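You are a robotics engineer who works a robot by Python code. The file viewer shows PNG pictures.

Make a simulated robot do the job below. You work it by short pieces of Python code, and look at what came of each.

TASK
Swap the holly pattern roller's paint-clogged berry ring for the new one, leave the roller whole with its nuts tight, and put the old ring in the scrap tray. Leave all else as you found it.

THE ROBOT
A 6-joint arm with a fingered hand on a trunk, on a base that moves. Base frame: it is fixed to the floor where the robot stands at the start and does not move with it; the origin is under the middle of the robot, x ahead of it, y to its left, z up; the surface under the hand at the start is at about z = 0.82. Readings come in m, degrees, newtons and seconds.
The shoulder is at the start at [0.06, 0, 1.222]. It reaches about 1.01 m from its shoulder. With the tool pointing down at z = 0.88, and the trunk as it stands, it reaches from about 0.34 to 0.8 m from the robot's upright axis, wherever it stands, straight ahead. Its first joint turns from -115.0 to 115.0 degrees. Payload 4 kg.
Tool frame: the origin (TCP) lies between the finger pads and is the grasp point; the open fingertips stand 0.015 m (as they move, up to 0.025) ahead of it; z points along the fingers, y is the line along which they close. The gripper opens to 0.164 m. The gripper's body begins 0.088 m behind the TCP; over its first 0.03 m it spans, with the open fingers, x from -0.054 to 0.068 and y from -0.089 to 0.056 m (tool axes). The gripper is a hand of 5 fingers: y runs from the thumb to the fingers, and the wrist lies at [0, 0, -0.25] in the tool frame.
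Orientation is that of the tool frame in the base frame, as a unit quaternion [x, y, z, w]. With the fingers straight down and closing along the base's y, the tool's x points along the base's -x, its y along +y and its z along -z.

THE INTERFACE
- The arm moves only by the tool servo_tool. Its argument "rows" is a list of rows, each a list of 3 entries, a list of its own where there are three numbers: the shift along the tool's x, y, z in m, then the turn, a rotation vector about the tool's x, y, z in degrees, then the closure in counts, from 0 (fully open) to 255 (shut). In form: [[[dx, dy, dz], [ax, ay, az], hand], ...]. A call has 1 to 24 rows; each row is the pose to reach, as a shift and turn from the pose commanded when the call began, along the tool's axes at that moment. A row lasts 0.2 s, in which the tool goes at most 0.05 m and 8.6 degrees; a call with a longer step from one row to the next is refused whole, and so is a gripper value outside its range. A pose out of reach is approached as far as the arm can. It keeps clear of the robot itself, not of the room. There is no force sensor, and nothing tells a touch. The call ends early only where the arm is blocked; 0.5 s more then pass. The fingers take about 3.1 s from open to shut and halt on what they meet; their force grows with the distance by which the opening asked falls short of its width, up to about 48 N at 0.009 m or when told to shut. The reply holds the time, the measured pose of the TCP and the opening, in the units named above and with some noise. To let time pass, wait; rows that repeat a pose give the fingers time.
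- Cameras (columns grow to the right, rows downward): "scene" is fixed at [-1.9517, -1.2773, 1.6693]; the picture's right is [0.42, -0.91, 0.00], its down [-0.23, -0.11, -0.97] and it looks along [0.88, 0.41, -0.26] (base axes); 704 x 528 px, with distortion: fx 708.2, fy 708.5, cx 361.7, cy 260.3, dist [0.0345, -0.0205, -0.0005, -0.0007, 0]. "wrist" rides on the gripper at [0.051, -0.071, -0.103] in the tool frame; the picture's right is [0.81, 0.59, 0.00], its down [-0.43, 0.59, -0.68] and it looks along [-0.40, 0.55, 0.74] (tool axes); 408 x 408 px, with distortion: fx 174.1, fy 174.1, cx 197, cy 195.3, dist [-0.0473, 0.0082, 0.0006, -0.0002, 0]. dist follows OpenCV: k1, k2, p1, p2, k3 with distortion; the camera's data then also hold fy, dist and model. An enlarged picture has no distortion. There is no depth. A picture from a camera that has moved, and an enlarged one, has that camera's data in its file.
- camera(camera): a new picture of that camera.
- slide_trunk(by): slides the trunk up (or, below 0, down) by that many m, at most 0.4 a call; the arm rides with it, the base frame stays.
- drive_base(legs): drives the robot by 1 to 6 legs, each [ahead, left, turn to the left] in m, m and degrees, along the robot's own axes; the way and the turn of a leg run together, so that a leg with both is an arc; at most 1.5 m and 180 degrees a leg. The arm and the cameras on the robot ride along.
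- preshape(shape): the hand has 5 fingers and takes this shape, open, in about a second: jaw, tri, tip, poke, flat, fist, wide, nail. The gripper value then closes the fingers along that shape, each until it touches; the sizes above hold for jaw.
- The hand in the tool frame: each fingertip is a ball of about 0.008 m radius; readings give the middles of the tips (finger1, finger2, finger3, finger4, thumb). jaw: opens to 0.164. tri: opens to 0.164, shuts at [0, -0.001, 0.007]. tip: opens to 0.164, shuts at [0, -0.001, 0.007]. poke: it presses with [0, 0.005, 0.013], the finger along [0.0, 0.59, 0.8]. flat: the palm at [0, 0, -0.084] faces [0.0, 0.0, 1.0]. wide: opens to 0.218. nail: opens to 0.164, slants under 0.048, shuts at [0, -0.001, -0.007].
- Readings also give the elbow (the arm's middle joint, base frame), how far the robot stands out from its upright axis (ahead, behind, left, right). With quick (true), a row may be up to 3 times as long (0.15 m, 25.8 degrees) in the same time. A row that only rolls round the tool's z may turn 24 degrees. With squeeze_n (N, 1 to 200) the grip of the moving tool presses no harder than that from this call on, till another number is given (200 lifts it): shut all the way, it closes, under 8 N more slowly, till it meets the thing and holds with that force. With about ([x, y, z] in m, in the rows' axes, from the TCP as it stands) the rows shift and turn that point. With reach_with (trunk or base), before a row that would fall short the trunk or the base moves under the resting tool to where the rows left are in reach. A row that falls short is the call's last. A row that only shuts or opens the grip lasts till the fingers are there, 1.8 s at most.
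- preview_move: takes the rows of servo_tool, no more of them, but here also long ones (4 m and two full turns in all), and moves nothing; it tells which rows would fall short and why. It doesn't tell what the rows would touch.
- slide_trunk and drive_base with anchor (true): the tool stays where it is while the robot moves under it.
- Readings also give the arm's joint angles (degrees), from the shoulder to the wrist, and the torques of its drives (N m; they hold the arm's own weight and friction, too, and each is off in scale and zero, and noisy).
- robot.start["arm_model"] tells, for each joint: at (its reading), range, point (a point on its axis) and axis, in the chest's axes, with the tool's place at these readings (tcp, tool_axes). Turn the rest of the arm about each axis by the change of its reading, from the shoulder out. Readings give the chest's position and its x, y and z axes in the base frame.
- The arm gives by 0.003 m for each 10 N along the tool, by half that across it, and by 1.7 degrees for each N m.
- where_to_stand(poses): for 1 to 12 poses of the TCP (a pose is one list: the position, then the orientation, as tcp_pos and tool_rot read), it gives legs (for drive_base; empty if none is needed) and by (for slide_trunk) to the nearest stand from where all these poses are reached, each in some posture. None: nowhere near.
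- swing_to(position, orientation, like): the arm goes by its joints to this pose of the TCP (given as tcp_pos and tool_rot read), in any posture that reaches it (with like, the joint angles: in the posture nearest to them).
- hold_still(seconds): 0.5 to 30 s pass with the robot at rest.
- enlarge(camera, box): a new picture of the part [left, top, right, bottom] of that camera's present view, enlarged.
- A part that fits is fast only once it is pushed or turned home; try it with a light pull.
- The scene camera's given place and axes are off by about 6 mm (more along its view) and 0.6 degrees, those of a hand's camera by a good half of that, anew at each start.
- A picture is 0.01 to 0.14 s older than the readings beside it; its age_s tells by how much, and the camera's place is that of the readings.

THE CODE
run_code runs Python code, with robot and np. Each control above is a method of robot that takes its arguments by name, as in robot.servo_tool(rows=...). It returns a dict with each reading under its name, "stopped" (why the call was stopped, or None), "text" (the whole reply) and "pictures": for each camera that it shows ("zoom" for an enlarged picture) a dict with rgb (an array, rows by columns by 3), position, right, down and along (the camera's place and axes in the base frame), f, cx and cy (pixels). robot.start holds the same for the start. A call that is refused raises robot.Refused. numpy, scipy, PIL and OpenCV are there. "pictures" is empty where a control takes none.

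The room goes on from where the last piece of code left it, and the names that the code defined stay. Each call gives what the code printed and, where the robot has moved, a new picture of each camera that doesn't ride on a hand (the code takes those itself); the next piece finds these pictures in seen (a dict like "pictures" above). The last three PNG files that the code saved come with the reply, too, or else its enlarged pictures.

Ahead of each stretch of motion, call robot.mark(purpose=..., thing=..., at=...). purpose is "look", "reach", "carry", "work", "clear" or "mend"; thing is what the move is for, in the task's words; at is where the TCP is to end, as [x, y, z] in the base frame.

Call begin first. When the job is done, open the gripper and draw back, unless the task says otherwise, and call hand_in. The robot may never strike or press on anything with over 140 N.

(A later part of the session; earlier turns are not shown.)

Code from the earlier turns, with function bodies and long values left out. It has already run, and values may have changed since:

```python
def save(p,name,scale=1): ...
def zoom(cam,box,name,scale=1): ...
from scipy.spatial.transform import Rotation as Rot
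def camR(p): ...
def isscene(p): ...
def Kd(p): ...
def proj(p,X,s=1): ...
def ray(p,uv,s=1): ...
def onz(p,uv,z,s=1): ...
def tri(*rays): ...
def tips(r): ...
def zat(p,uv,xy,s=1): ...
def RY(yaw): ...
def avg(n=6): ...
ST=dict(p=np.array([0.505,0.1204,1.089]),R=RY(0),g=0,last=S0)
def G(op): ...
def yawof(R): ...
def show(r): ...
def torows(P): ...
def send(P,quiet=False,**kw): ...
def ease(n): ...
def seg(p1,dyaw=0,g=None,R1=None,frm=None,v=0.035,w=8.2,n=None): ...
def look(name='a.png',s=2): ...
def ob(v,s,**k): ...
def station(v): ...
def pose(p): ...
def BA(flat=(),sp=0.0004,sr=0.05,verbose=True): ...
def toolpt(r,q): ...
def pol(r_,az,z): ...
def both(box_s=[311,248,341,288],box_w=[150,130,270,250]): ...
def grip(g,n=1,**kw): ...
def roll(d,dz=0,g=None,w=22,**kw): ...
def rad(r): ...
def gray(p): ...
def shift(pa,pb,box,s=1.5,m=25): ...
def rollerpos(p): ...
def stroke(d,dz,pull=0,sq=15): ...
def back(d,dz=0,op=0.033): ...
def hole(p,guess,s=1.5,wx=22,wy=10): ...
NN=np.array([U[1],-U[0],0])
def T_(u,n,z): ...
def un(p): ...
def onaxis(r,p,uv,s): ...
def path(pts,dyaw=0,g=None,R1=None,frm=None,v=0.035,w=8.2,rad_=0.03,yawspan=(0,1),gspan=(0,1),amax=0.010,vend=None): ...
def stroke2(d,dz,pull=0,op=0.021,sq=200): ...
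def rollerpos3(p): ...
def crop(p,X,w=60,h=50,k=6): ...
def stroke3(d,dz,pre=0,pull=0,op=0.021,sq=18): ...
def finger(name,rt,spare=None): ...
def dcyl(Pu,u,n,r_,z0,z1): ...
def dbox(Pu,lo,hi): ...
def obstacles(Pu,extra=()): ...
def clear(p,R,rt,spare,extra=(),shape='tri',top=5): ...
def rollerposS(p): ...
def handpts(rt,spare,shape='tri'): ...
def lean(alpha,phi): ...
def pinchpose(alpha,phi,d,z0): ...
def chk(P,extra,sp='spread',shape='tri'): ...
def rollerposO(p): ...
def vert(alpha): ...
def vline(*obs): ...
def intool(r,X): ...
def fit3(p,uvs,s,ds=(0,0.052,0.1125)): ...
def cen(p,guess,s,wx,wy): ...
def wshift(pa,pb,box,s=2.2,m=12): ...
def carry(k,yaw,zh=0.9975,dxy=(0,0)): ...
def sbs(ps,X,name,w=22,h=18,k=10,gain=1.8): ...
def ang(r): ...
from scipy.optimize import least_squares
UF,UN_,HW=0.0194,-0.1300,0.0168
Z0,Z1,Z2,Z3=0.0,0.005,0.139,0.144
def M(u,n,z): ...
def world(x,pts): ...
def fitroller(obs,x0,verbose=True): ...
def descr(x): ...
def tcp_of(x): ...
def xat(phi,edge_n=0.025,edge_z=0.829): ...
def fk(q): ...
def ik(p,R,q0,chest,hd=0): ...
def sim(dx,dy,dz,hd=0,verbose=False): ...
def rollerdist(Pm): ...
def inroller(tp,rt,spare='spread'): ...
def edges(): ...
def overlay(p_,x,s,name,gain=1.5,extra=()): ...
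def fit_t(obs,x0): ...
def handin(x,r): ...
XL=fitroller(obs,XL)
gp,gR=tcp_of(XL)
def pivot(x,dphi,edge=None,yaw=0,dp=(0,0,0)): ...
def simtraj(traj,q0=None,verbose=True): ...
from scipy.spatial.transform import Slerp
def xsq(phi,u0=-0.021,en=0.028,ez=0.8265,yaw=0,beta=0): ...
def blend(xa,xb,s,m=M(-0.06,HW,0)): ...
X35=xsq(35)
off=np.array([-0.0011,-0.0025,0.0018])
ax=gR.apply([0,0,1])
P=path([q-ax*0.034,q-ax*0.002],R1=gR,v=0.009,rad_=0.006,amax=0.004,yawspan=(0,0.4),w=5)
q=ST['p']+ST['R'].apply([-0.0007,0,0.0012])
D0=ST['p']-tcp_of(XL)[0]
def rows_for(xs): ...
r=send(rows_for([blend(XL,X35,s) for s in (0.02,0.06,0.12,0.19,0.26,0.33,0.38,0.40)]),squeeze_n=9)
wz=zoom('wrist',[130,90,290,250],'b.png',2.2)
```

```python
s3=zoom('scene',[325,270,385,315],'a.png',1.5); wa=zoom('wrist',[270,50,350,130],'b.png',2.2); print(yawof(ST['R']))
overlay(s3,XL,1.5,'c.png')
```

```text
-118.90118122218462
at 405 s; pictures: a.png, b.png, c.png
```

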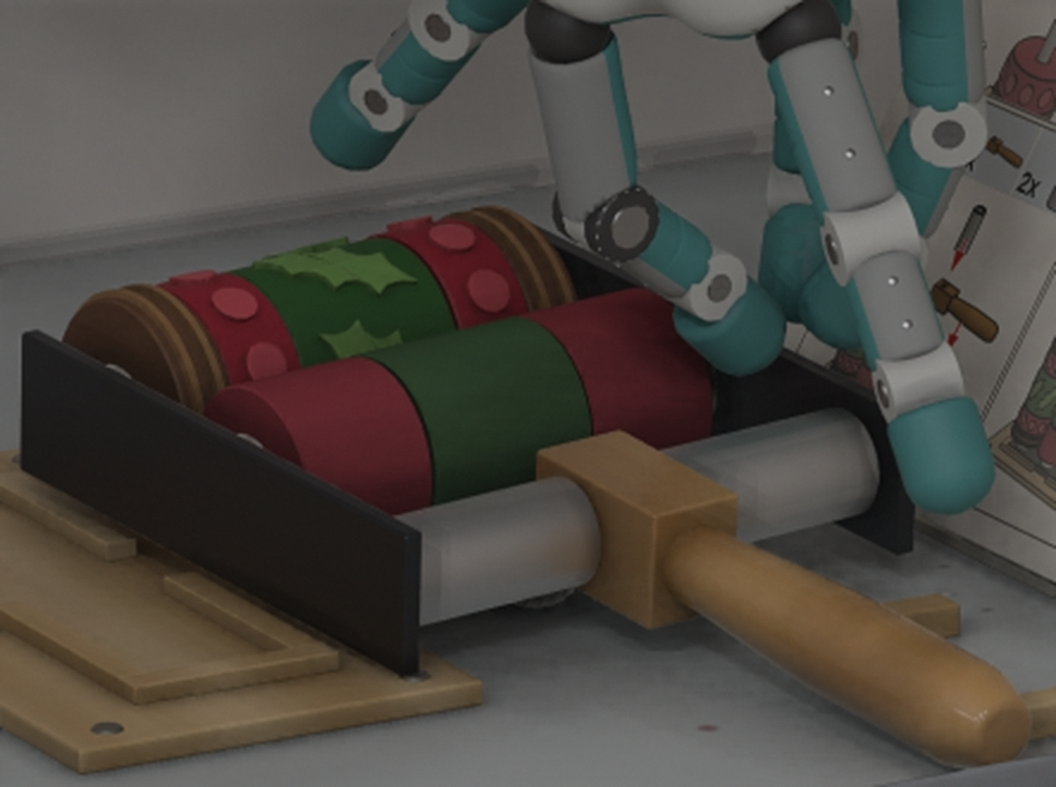

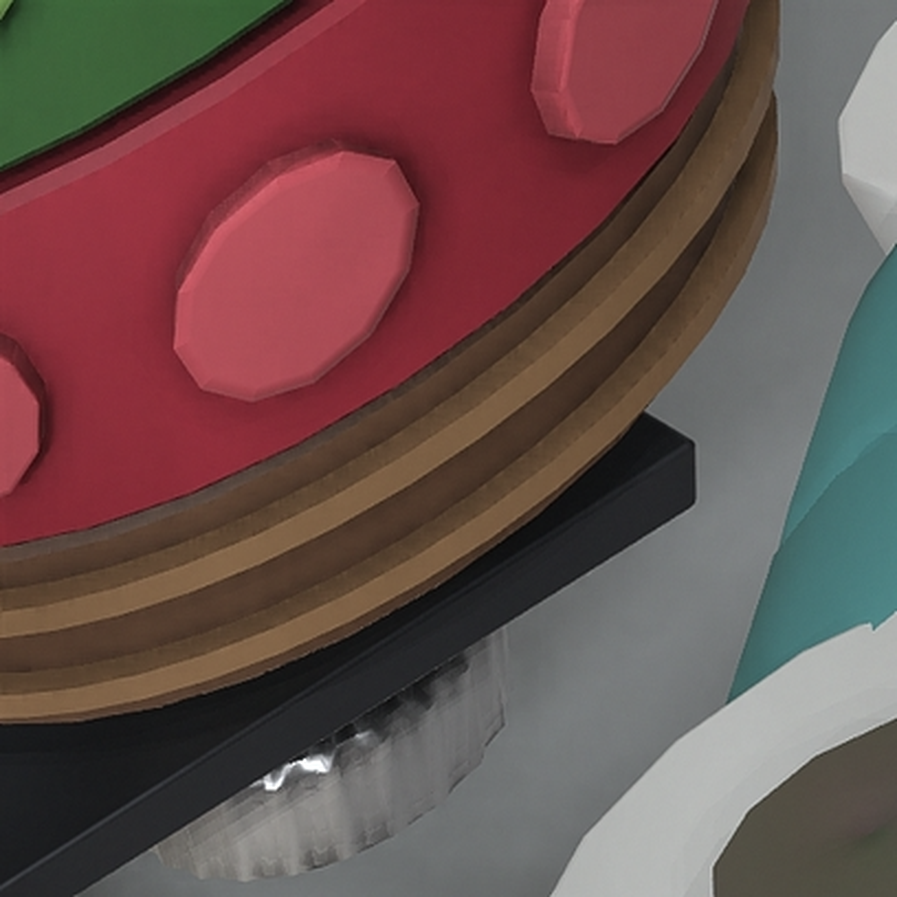

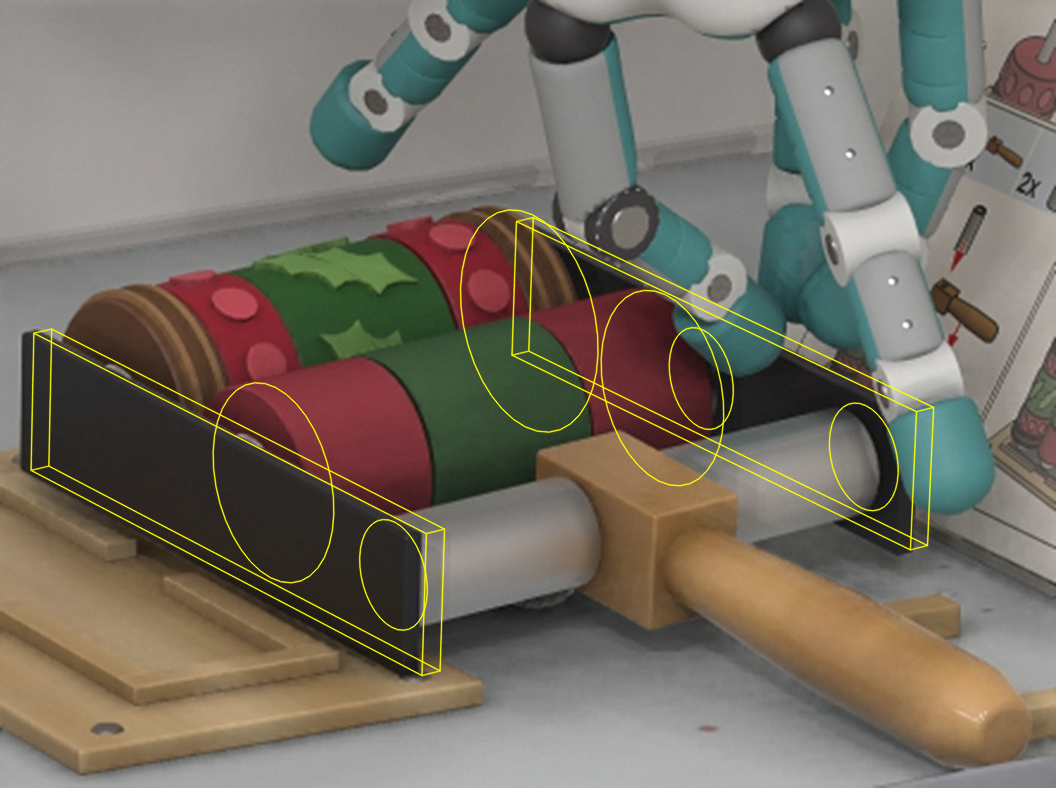

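```python
obs=[(s3,1.5,(UF,-HW,Z0),(22,334)),(s3,1.5,(UF,-HW,Z1),(38,331)),(s3,1.5,(UN_,-HW,Z0),(402,534)),(s3,1.5,(UN_,-HW,Z1),(422,530)),(s3,1.5,(UN_,HW,Z0),(399,675)),(s3,1.5,(UF,HW,Z0),(21,471)),
 (s3,1.5,(UN_,HW,Z3),(912,549)),(s3,1.5,(UN_,HW,Z2),(896,554)),(wa,2.2,(UF,-HW,Z2),(694,443)),(wa,2.2,(UF,-HW,Z3),(696,503))]
XL=fitroller(obs,XL); descr(XL)
Rg_R=Rot.from_matrix(np.array([[-1,0,0],[0,0,-1],[0,-1,0]]).T); print(np.linalg.det(Rg_R.as_matrix()))
Rg_p=M(-0.067,-0.007,0.0631)
def tcpR(x): return world(x,Rg_p)[0], Rot.from_rotvec(x[3:6])*Rg_R
gp,gR=tcpR(XL); print(np.round(un(gp)*1000,1),yawof(gR))
def inroller2(tp,tR,rt,spare='spread'):
    res=[]
    for n_,(Q,r_) in handpts(rt,spare,'tri').items():
        Pm=(tp+tR.apply(Q))*[1,-1,1]; D=rollerdist(Pm); D['bot']=dbox(Pm,[UN_,-HW,Z0],[UF,HW,Z1]); D['handle']=dbox(Pm,[-0.25,-0.012,0.06],[-0.13,0.012,0.084])
        for k,d in D.items(): res.append((round(float(d.min()-r_)*1000,1),n_,k))
    return sorted(res)[:7]
print(inroller2(Rg_p,Rg_R,0.090))
print([x for x in clear(gp,gR,0.09,'spread',[],'tri',top=200) if x[2] in('card','wall','table','jig','rim')][:5])
simtraj([(gp-gR.apply([0,0,0.04]),gR),(gp,gR)],q0=[10,30,0,80,0,60,-160]);
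```

```text
res mm [ 0.1 -0.1  0.6 -0.3 -0.   0.  -0.3 -0.  -0.1  0.3 -0.2 -0.   0.5 -0.   0.2 -0.2  0.  -0.5 -0.1  0.1]
u axis [ 0.9896 -0.1242  0.0727]
rod axis [0.1232 0.9922 0.0183]
bot far +n [ -2.3  15.7 836. ]
bot near +n [-150.1   34.3  825.1]
bot far -n [ -4.8  15.4 869.5]
bot near -n [-152.6   34.   858.6]
top far [ 14.2 158.5 855.4]
top near [-133.7  177.   844.5]
0.9999999999999993
[-81.8  88.9 854.6] 61.58562768796895
[(-1.6, 'f2', 'bot'), (-1.6, 'f3', 'bot'), (-1.1, 'th', 'bar'), (1.8, 'th', 'stud2'), (4.2, 'th', 'inksp'), (4.5, 'f2', 'post'), (6.1, 'f1', 'handle')]
[(3.5, 'f2', 'rim'), (8.7, 'f2', 'jig'), (10.9, 'f3', 'rim'), (14.3, 'f2', 'table'), (16.4, 'f3', 'jig')]
[[  11.   39.   72.    4.   67. -164.    0.]
 [  11.   41.   74.    4.   62. -164.    0.]]
at 405 s; pictures: none, as the robot has not moved
```

```python
def spin(pts,R1,theta,g1,n=23,yawspan=(0.0,1.0),gspan=(0,1),rad_=0.03):
    # theta: yaw change (deg, + = counterclockwise from above)
    Pp=path(pts,v=0.002,rad_=rad_,amax=1.0); C=np.array([ST['p']]+[q for q,_,_ in Pp]); s=np.r_[0,np.cumsum(np.linalg.norm(np.diff(C,axis=0),axis=1)+1e-9)]; s/=s[-1]
    Ra=ST['R']; Rb=R1*Rot.from_euler('z',theta,degrees=True); sl=Slerp([0,1],Rot.concatenate([Ra,Rb])); out=[]
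    for i in range(1,n+1):
        t=i/n; e=t*t*(3-2*t); y=np.clip((t-yawspan[0])/(yawspan[1]-yawspan[0]),0,1); gg=np.clip((t-gspan[0])/(gspan[1]-gspan[0]),0,1)
        out.append((np.array([np.interp(0.5*e+0.5*t,s,C[:,k]) for k in range(3)]),sl(y)*Rot.from_euler('z',-theta*y,degrees=True),ST['g']+(g1-ST['g'])*gg))
    return out
off=np.array([-0.0010,-0.0022,0.0015]); ax=gR.apply([0,0,1]); hv=gp-off-ax*0.045
q=ST['p'].copy()
P=spin([q+[0,0,0.04]-NN*0.005,hv+[0,0,0.035],hv],gR,180.5,0,n=24,yawspan=(0.08,1.0),gspan=(0.2,0.9))
print(max(np.degrees((P[i][1].inv()*P[i+1][1]).magnitude()) for i in range(23)))
def lyingclear(q,R,g,x):
    Rr=Rot.from_rotvec(x[3:6]); return inroller2(Rr.inv().apply(q+off-x[:3]),Rr.inv()*R,0.008+0.082*(1-g/255))[0]
print([lyingclear(*p_,XL) for p_ in P[::2]]+[lyingclear(*P[-1],XL)])
print(sorted((x,i) for i,(q_,R,g) in enumerate(P) for x in clear(q_,R,0.008+0.082*(1-g/255),'spread',[],'tri',top=200) if x[2] in('card','wall'))[:2])
Q=simtraj([(q_,R) for q_,R,_ in P],q0=[13.6,39.9,0,73,3.4,51.4,14.2],verbose=False); print(np.round(Q[::3]))
print(robot.preview_move(rows=torows(P))['text'])
```

```text
8.2149126223174
[(10.0, 'th', 'bar'), (17.1, 'th', 'bar'), (21.6, 'f1', 'pat'), (33.7, 'f1', 'pat'), (38.3, 'f1', 'ink'), (41.4, 'f2', 'ink'), (42.6, 'f2', 'ink'), (42.1, 'f2', 'ink'), (38.3, 'f2', 'ink'), (31.2, 'f3', 'pat'), (20.7, 'f3', 'pat'), (18.3, 'f3', 'pat'), (19.4, 'th', 'bar')]
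[((27.4, 'f4', 'card'), 10), ((27.7, 'f4', 'card'), 9)]
[[  14.   40.   72.    3.   52.   15.    0.]
 [  14.   40.   70.    3.   55.   -2.    0.]
 [  14.   40.   68.    3.   59.  -27.    0.]
 [  13.   39.   69.    3.   62.  -50.    0.]
 [  12.   37.   71.    3.   63.  -74.    0.]
 [  11.   35.   73.    3.   64.  -98.    0.]
 [  10.   35.   75.    3.   65. -122.    0.]
 [  11.   37.   73.    4.   66. -147.    0.]]
every row is in reach
fingertips at the last pose, as now bent (base frame): [[0.458, -0.223, 0.903], [0.471, -0.106, 0.891], [0.476, -0.095, 0.892], [0.564, -0.024, 0.918], [0.489, -0.109, 0.892]]
at 405 s; pictures: scene
```

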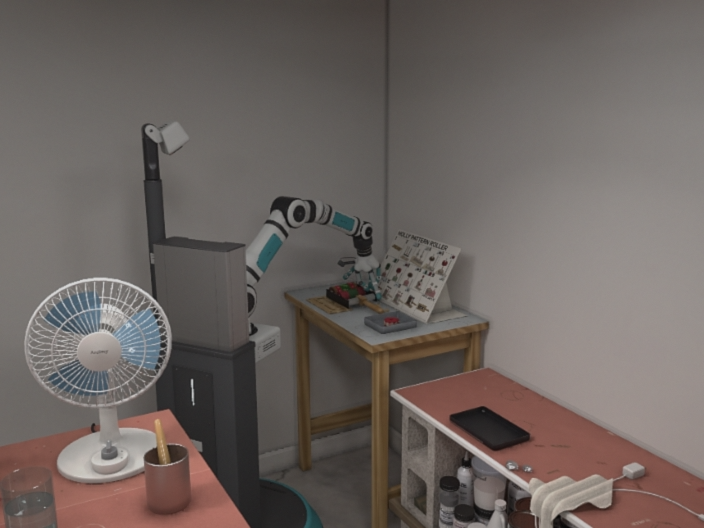

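```python
hv=gp-off-ax*0.036
P=spin([q+[0,0,0.04]-NN*0.005,hv+[0,0,0.044],hv],gR,180.5,0,n=24,yawspan=(0.06,0.96),gspan=(0.2,0.85))
print(max(np.degrees((P[i][1].inv()*P[i+1][1]).magnitude()) for i in range(23)), min(lyingclear(*p_,XL) for p_ in P[2:]))
robot.mark(purpose='mend',thing='toppled roller',at=list(map(float,np.round(gp,4))))
r=send(P); print(r['fingertips'])
a=zoom('scene',[320,262,385,315],'a.png',1.5); w=look('b.png',2.2); overlay(w,XL,2.2,'c.png')
```

```text
8.39746436478315 (11.0, 'th', 'bar')
t 410.5 stop None tcp [0.4797, -0.1053, 0.8904] err mm [-2.2 -3.5  1.4] rot err [-0.11 -0.21  0.1 ] open 0.1203
  j [10.4, 38.5, 0.0, 73.4, 4.0, 65.7, -163.9] tq [0.46, -23.72, 0.64, -8.98, 0.2, -0.05, -0.14]
[[0.1117, -0.0359, -0.0089], [0.0417, 0.0576, 0.007], [-0.0409, 0.0568, 0.0066], [-0.1126, -0.0372, -0.0113], [-0.0002, -0.0712, 0.0071]]
at 411 s; pictures: scene, a.png, b.png, c.png
```

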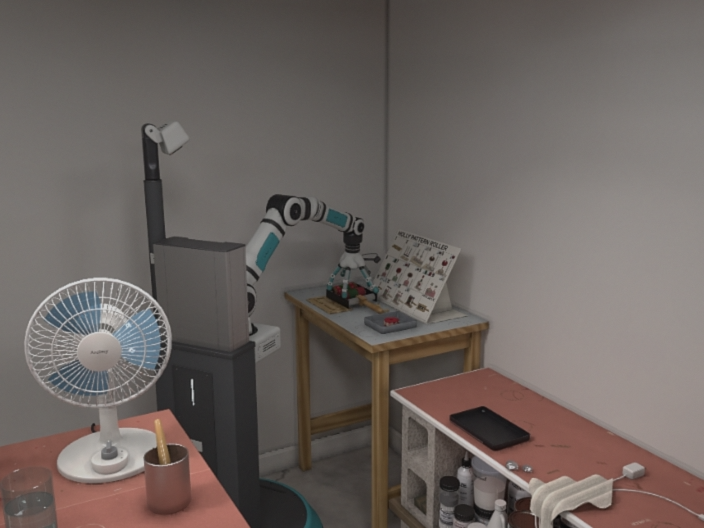

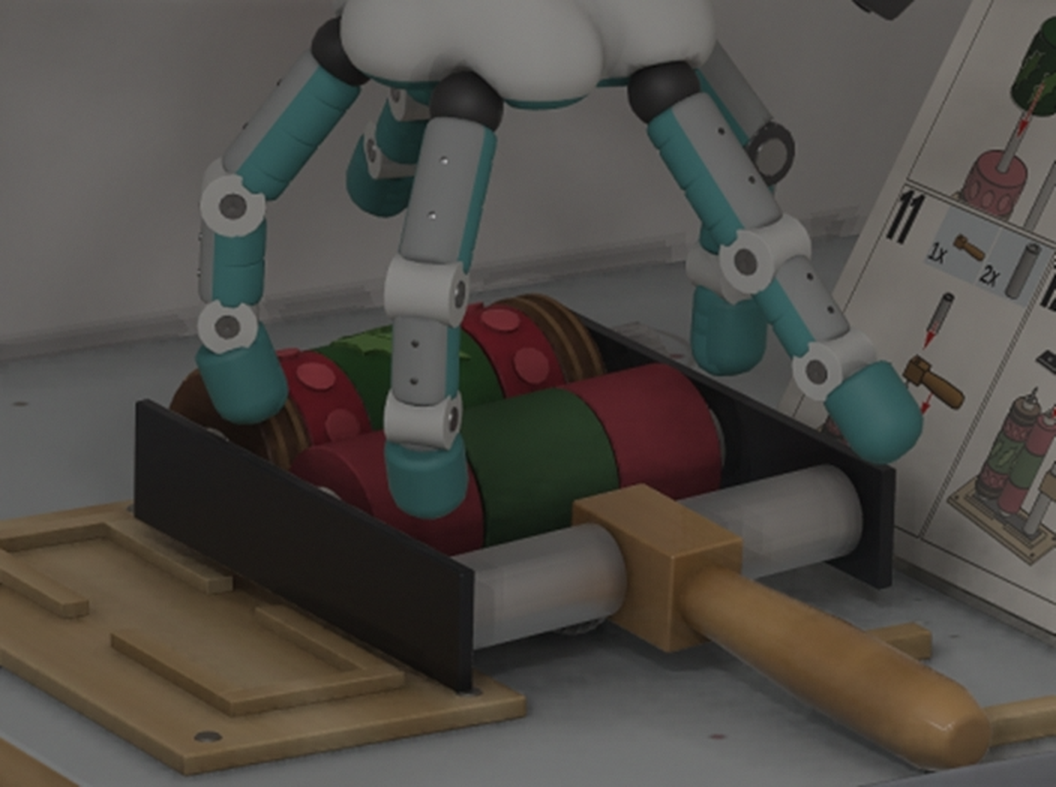

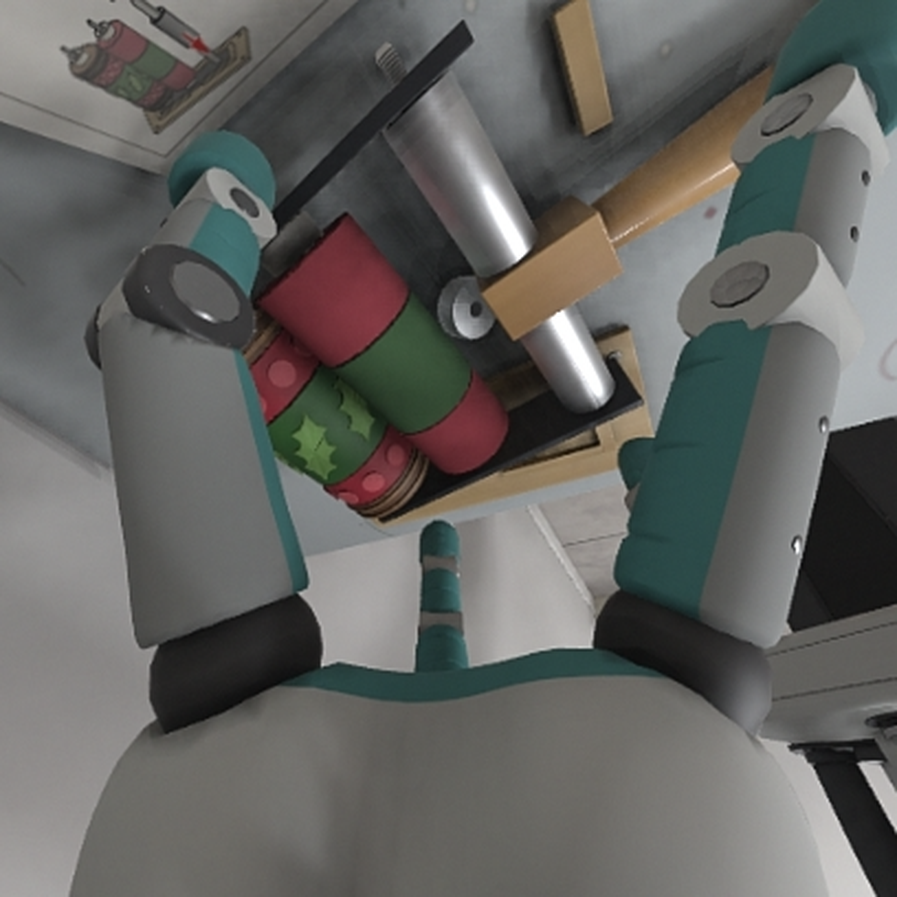

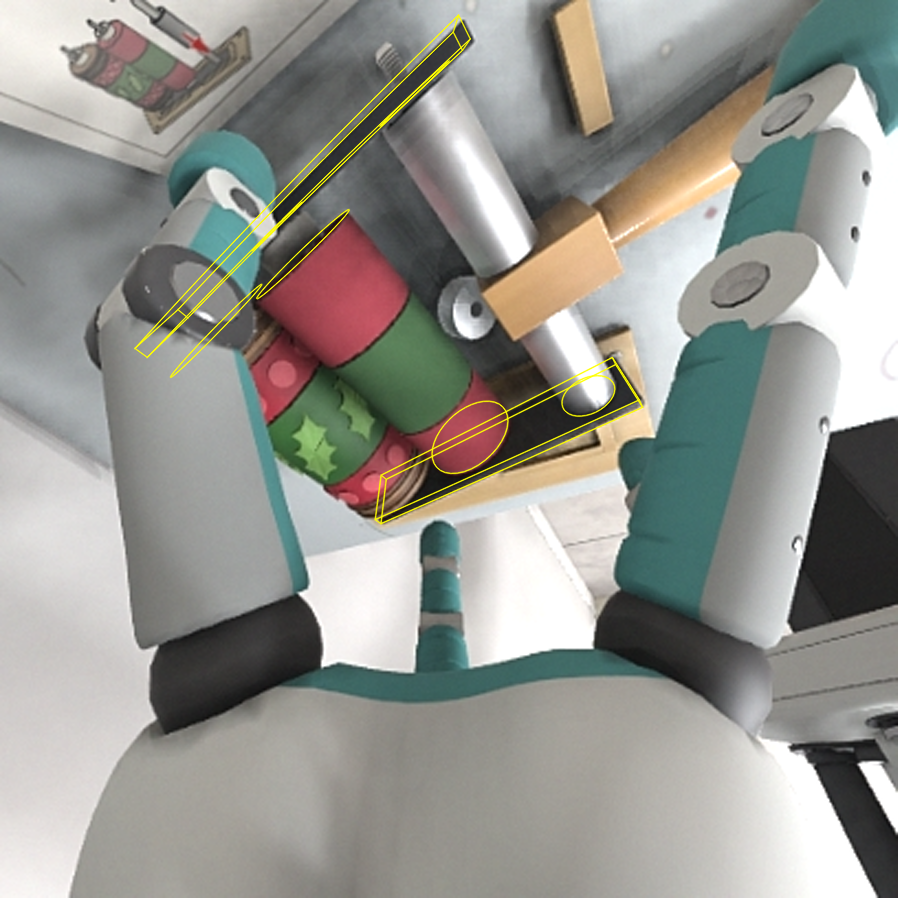

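```python
w1=zoom('wrist',[150,0,230,80],'a.png',2.2); w2=zoom('wrist',[160,140,310,290],'b.png',2.2); s3=zoom('scene',[322,265,386,313],'c.png',1.5)
```

```text
at 411 s; pictures: a.png, b.png, c.png
```

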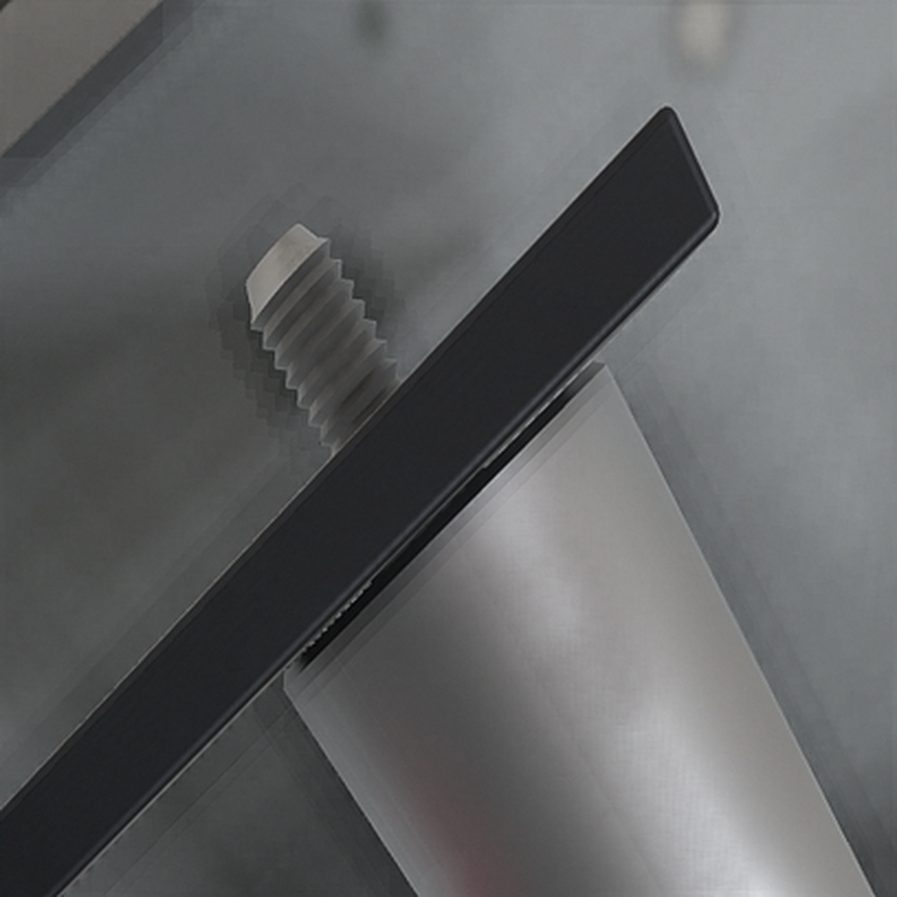

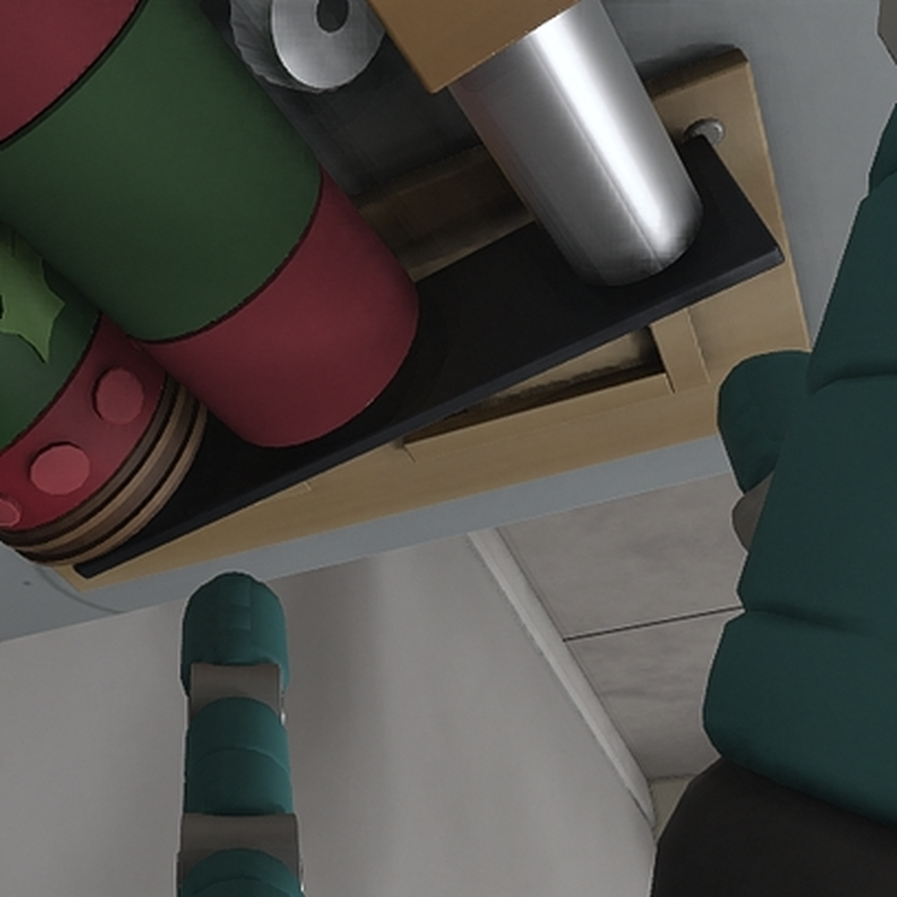

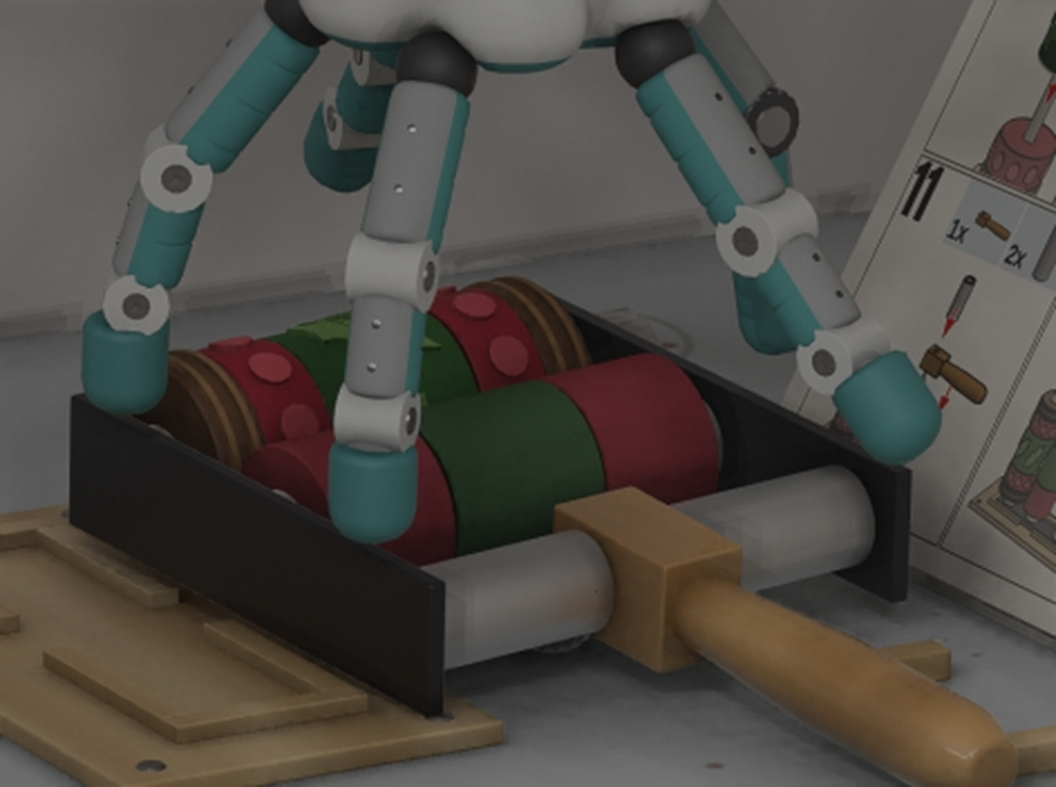

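```python
obs=[(s3,1.5,(UF,-HW,Z0),(71,397)),(s3,1.5,(UN_,-HW,Z0),(425,585)),(s3,1.5,(UN_,-HW,Z1),(445,581)),(s3,1.5,(UN_,HW,Z0),(424,717)),(s3,1.5,(UF,HW,Z0),(70,524)),
 (s3,1.5,(UN_,HW,Z3),(906,598)),(s3,1.5,(UN_,HW,Z2),(891,602)),(s3,1.5,(UN_,-HW,Z3),(912,468)),
 (w1,2.2,(UN_,-HW,Z3),(668,101)),(w1,2.2,(UN_,-HW,Z2),(723,218)),(w2,2.2,(UN_,-HW,Z0),(786,261)),(w2,2.2,(UN_,-HW,Z1),(778,247)),(w2,2.2,(UN_,HW,Z1),(703,135)),(w2,2.2,(UF,-HW,Z0),(84,579)),(w2,2.2,(UF,-HW,Z1),(73,568))]
def fitL(obs,x0):
    def f(x):
        o=[]
        for p_,s,m,uv in obs:
            m=list(m); 
            if m[2]>0.1: m[2]+=x[6]
            X=world(x,M(*m))[0]; d=np.linalg.norm(X-np.array(p_['position'])); o.append((proj(p_,X,s)[0]-uv)*d/(p_['f']*s)*1000)
        return np.concatenate(o)
    o=least_squares(f,np.r_[x0,0],loss='soft_l1',f_scale=0.7,x_scale=[1e-3]*3+[1e-2]*3+[1e-3]); print(np.round(o.fun,1),'dL',o.x[6]); return o.x[:6],o.x[6]
XL2,dL=fitL(obs,XL); descr(XL2)
Rr=Rot.from_rotvec(XL2[3:]); Rt=Rot.from_quat(r['tool_rot'])
camp=np.array(w1['position']); tcp_now=np.array(r['tcp_pos']); print('cam implied',np.round(Rt.inv().apply(camp-tcp_now),4))
for nm,t in [('th',[0,-0.0902,0.007]),('f2',[0.0527,0.0725,0.007]),('f3',[-0.0529,0.0732,0.007])]:
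    print(nm,np.round(Rr.inv().apply(tcp_now+Rt.apply(t)-XL2[:3])*[1,-1,1]*1000,1), proj(s3,tcp_now+Rt.apply(t),1.5).round())
print(np.round((Rr.inv()*Rt*Rg_R.inv()).as_rotvec(degrees=True),2))
```

```text
[-0.2 -0.1  0.6  0.   0.   0.   0.1  0.3 -0.4  0.2 -0.3 -0.1 -0.6 -0.  -0.6  0.   0.1 -0.6  0.1 -0.1  0.1  1.1 -0.1 -0.  -0.1 -0.3  0.2 -0.1 -0.8  0. ] dL -0.0006022624563447651
u axis [ 0.989  -0.1274  0.0746]
rod axis [0.1262 0.9918 0.0201]
bot far +n [ -3.6  14.8 836.3]
bot near +n [-151.4   33.9  825.1]
bot far -n [ -6.2  14.5 869.8]
bot near -n [-154.    33.5  858.6]
top far [ 13.3 157.5 855.9]
top near [-134.5  176.5  844.8]
cam implied [ 0.0504 -0.0702 -0.1012]
th [-67.7 -35.9 153.7] [[789. 311.]]
f2 [-120.2  -35.6   -9. ] [[374. 505.]]
f3 [-14.6 -35.4  -9.6] [[117. 373.]]
[-0.14 -0.07 -0.11]
at 411 s; pictures: none, as the robot has not moved
```

```python
r=robot.hold_still(seconds=0.5); print(r['opening'],r['fingertips'],r['tcp_pos'])
s4=zoom('scene',[322,265,386,313],'a.png',1.5)
Rt=Rot.from_quat(r['tool_rot'])
for nm,t in zip(['f1','f2','f3','f4','th'],r['fingertips']):
    X=np.array(r['tcp_pos'])+Rt.apply(t); print(nm,np.round(Rr.inv().apply(X-XL2[:3])*[1,-1,1]*1000,1), proj(s4,X,1.5).round())
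```

```text
0.1639 [[0.1117, -0.0359, -0.0089], [0.0531, 0.073, 0.0073], [-0.0524, 0.0726, 0.007], [-0.1126, -0.0372, -0.0113], [-0.0001, -0.0898, 0.0069]] [0.4798, -0.1052, 0.8904]
f1 [-179.3  -51.7   99. ] [[895. 428.]]
f2 [-120.3  -35.4   -9.7] [[372. 507.]]
f3 [-14.8 -35.6  -8.8] [[120. 372.]]
f4 [ 45.  -53.9 101.2] [[351. 151.]]
th [-67.7 -35.9 153.3] [[788. 311.]]
at 412 s; pictures: scene, a.png
```

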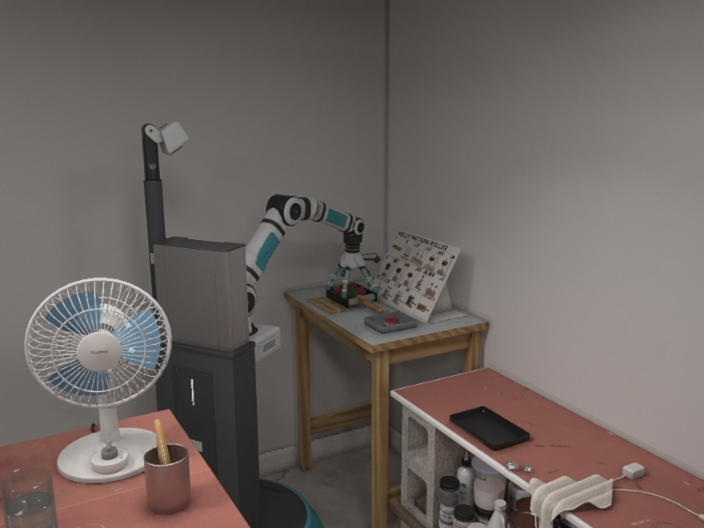

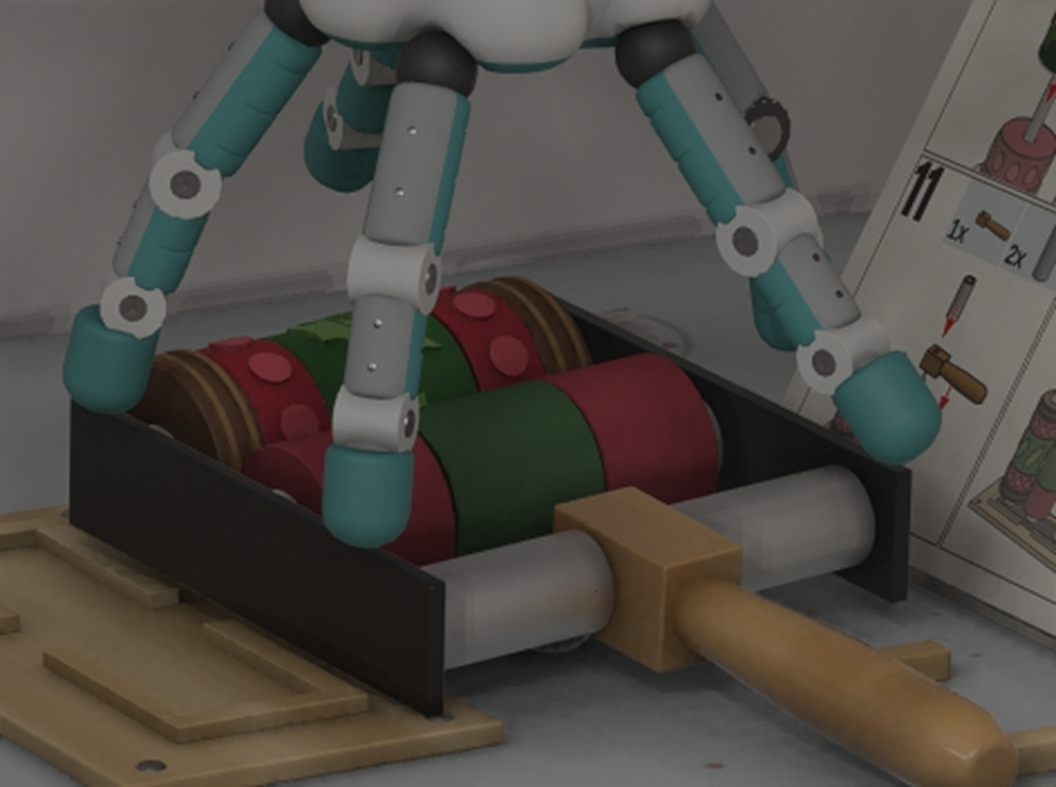

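```python
q=ST['p']+ax*0.0285+ST['R'].apply([0,0.0002,0])
P=path([q],v=0.006,amax=0.003,vend=(0.014,0.0035))
r=send(P); print(r['opening'],r['fingertips'])
a=zoom('scene',[322,265,386,313],'a.png',1.5); w=look('b.png',2.2); overlay(a,XL2,1.5,'c.png')
```

```text
t 413.4 stop None tcp [0.4819, -0.1013, 0.8615] err mm [-1.3 -1.1  0.9] rot err [-0.01 -0.15 -0.06] open 0.1639
  j [10.1, 40.2, 0.0, 74.8, 4.1, 62.5, -163.8] tq [0.79, -24.42, 0.93, -8.29, 0.32, -0.14, -0.15]
0.1639 [[0.1117, -0.0359, -0.0089], [0.0531, 0.073, 0.0073], [-0.0524, 0.0726, 0.007], [-0.1126, -0.0372, -0.0113], [-0.0001, -0.0898, 0.0069]]
at 413 s; pictures: scene, a.png, b.png, c.png
```

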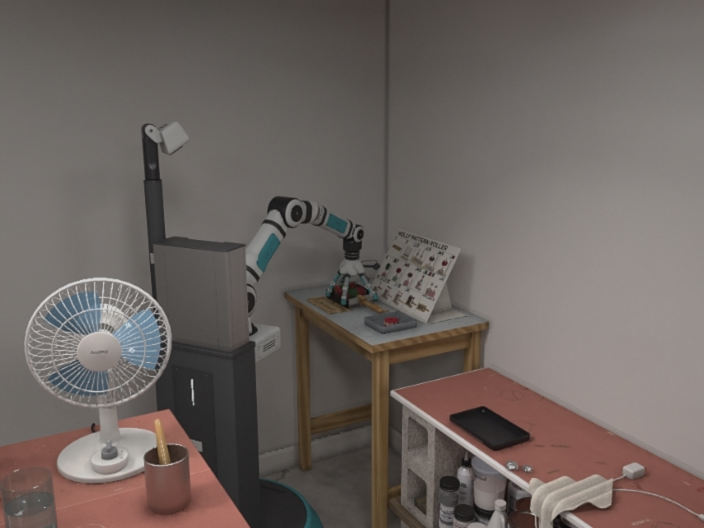

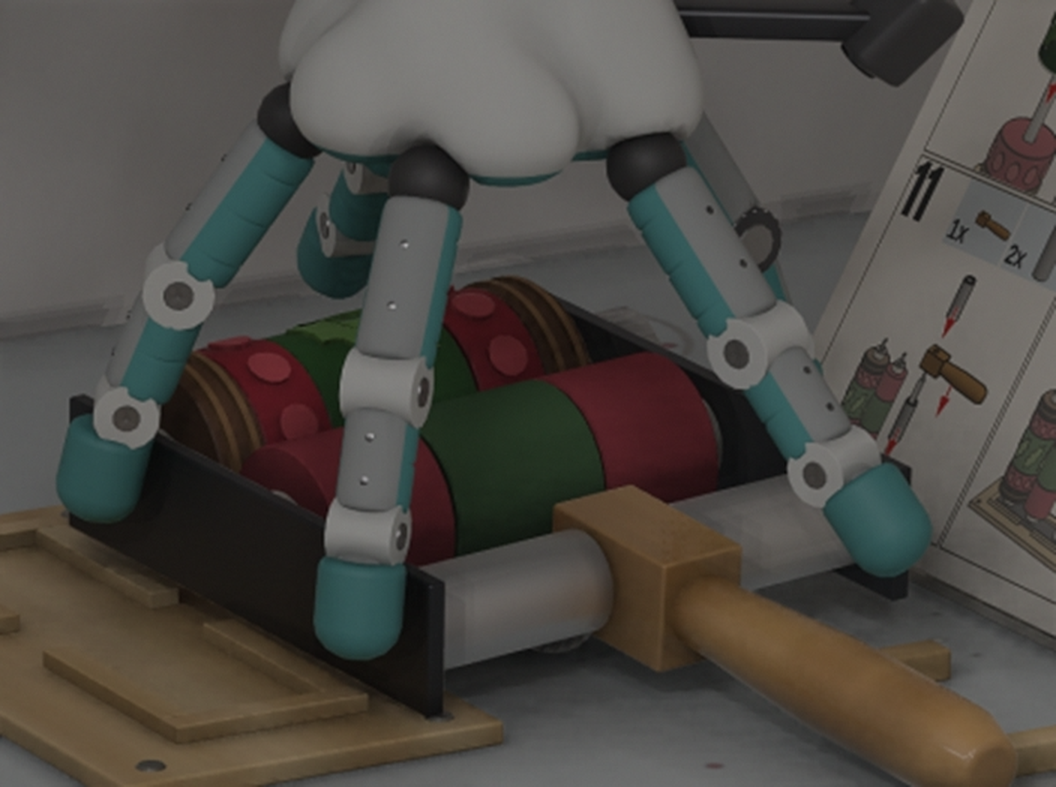

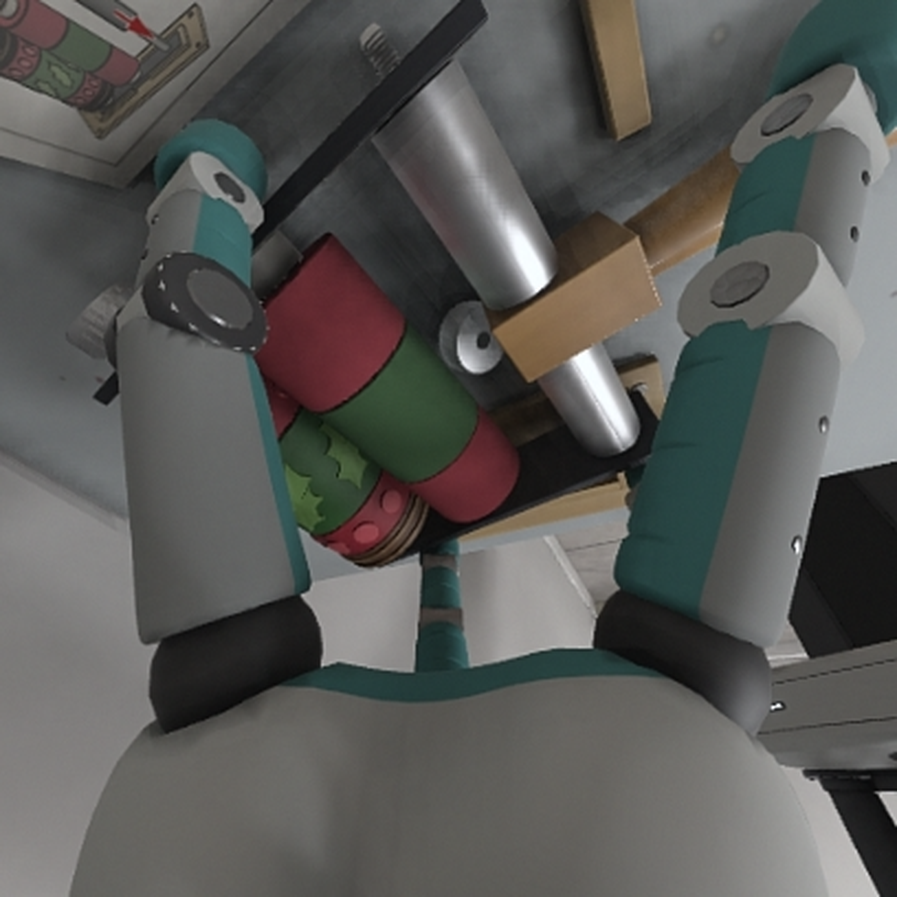

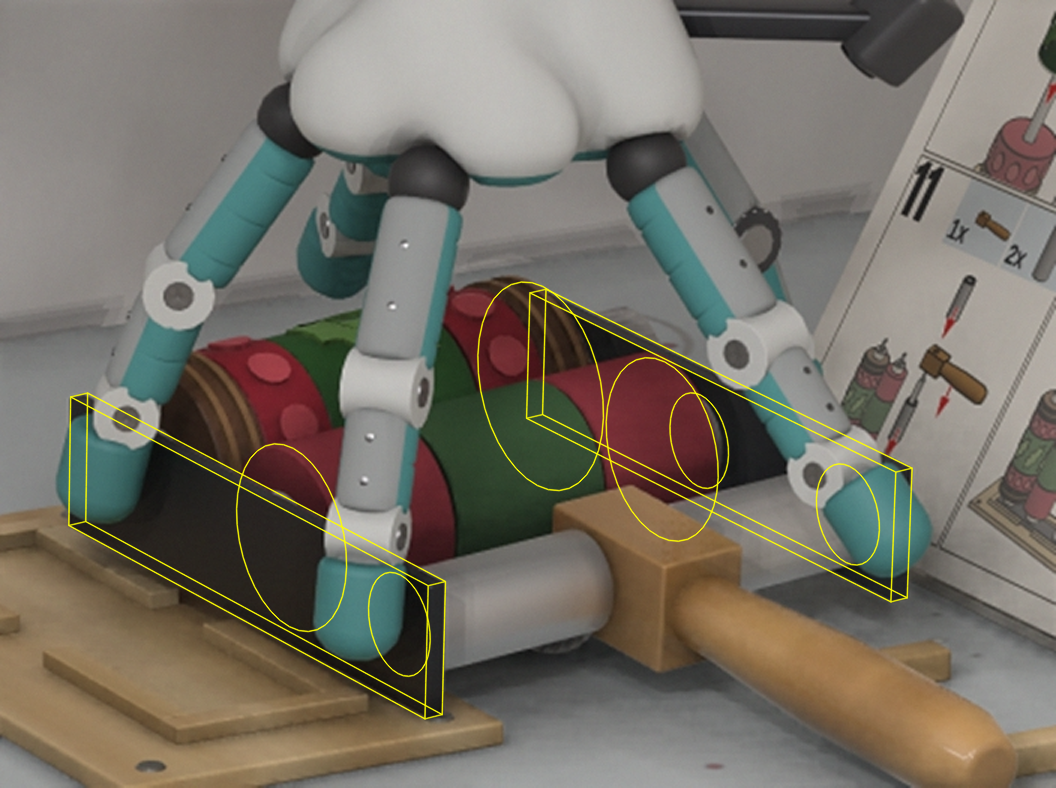

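```python
q=ST['p']+ax*0.003
r=send([(q-ax*0.001,ST['R'],0),(q,ST['R'],0),(q,ST['R'],G(0.151))]+[(q,ST['R'],G(0.151))]*3,squeeze_n=26); print(r['opening'],r['fingertips'])
a=zoom('scene',[322,265,386,313],'a.png',1.5); w=look('b.png',2.2); overlay(a,XL2,1.5,'c.png'); RG0=dict(r=r,a=a,w=w)
```

```text
t 420.0 stop None tcp [0.4818, -0.1018, 0.8574] err mm [-1.5 -1.8 -0.2] rot err [ 0.08 -0.1   0.26] open 0.1564
  j [10.2, 40.4, 0.0, 75.0, 4.3, 62.2, -164.1] tq [1.82, -24.88, 0.58, -9.33, 0.05, -0.6, -0.03]
0.1564 [[0.0894, -0.0283, 0.0046], [0.0455, 0.0661, 0.0078], [-0.0469, 0.0666, 0.0078], [-0.1006, -0.0329, -0.001], [0.0, -0.0857, 0.0064]]
at 420 s; pictures: scene, a.png, b.png, c.png
```

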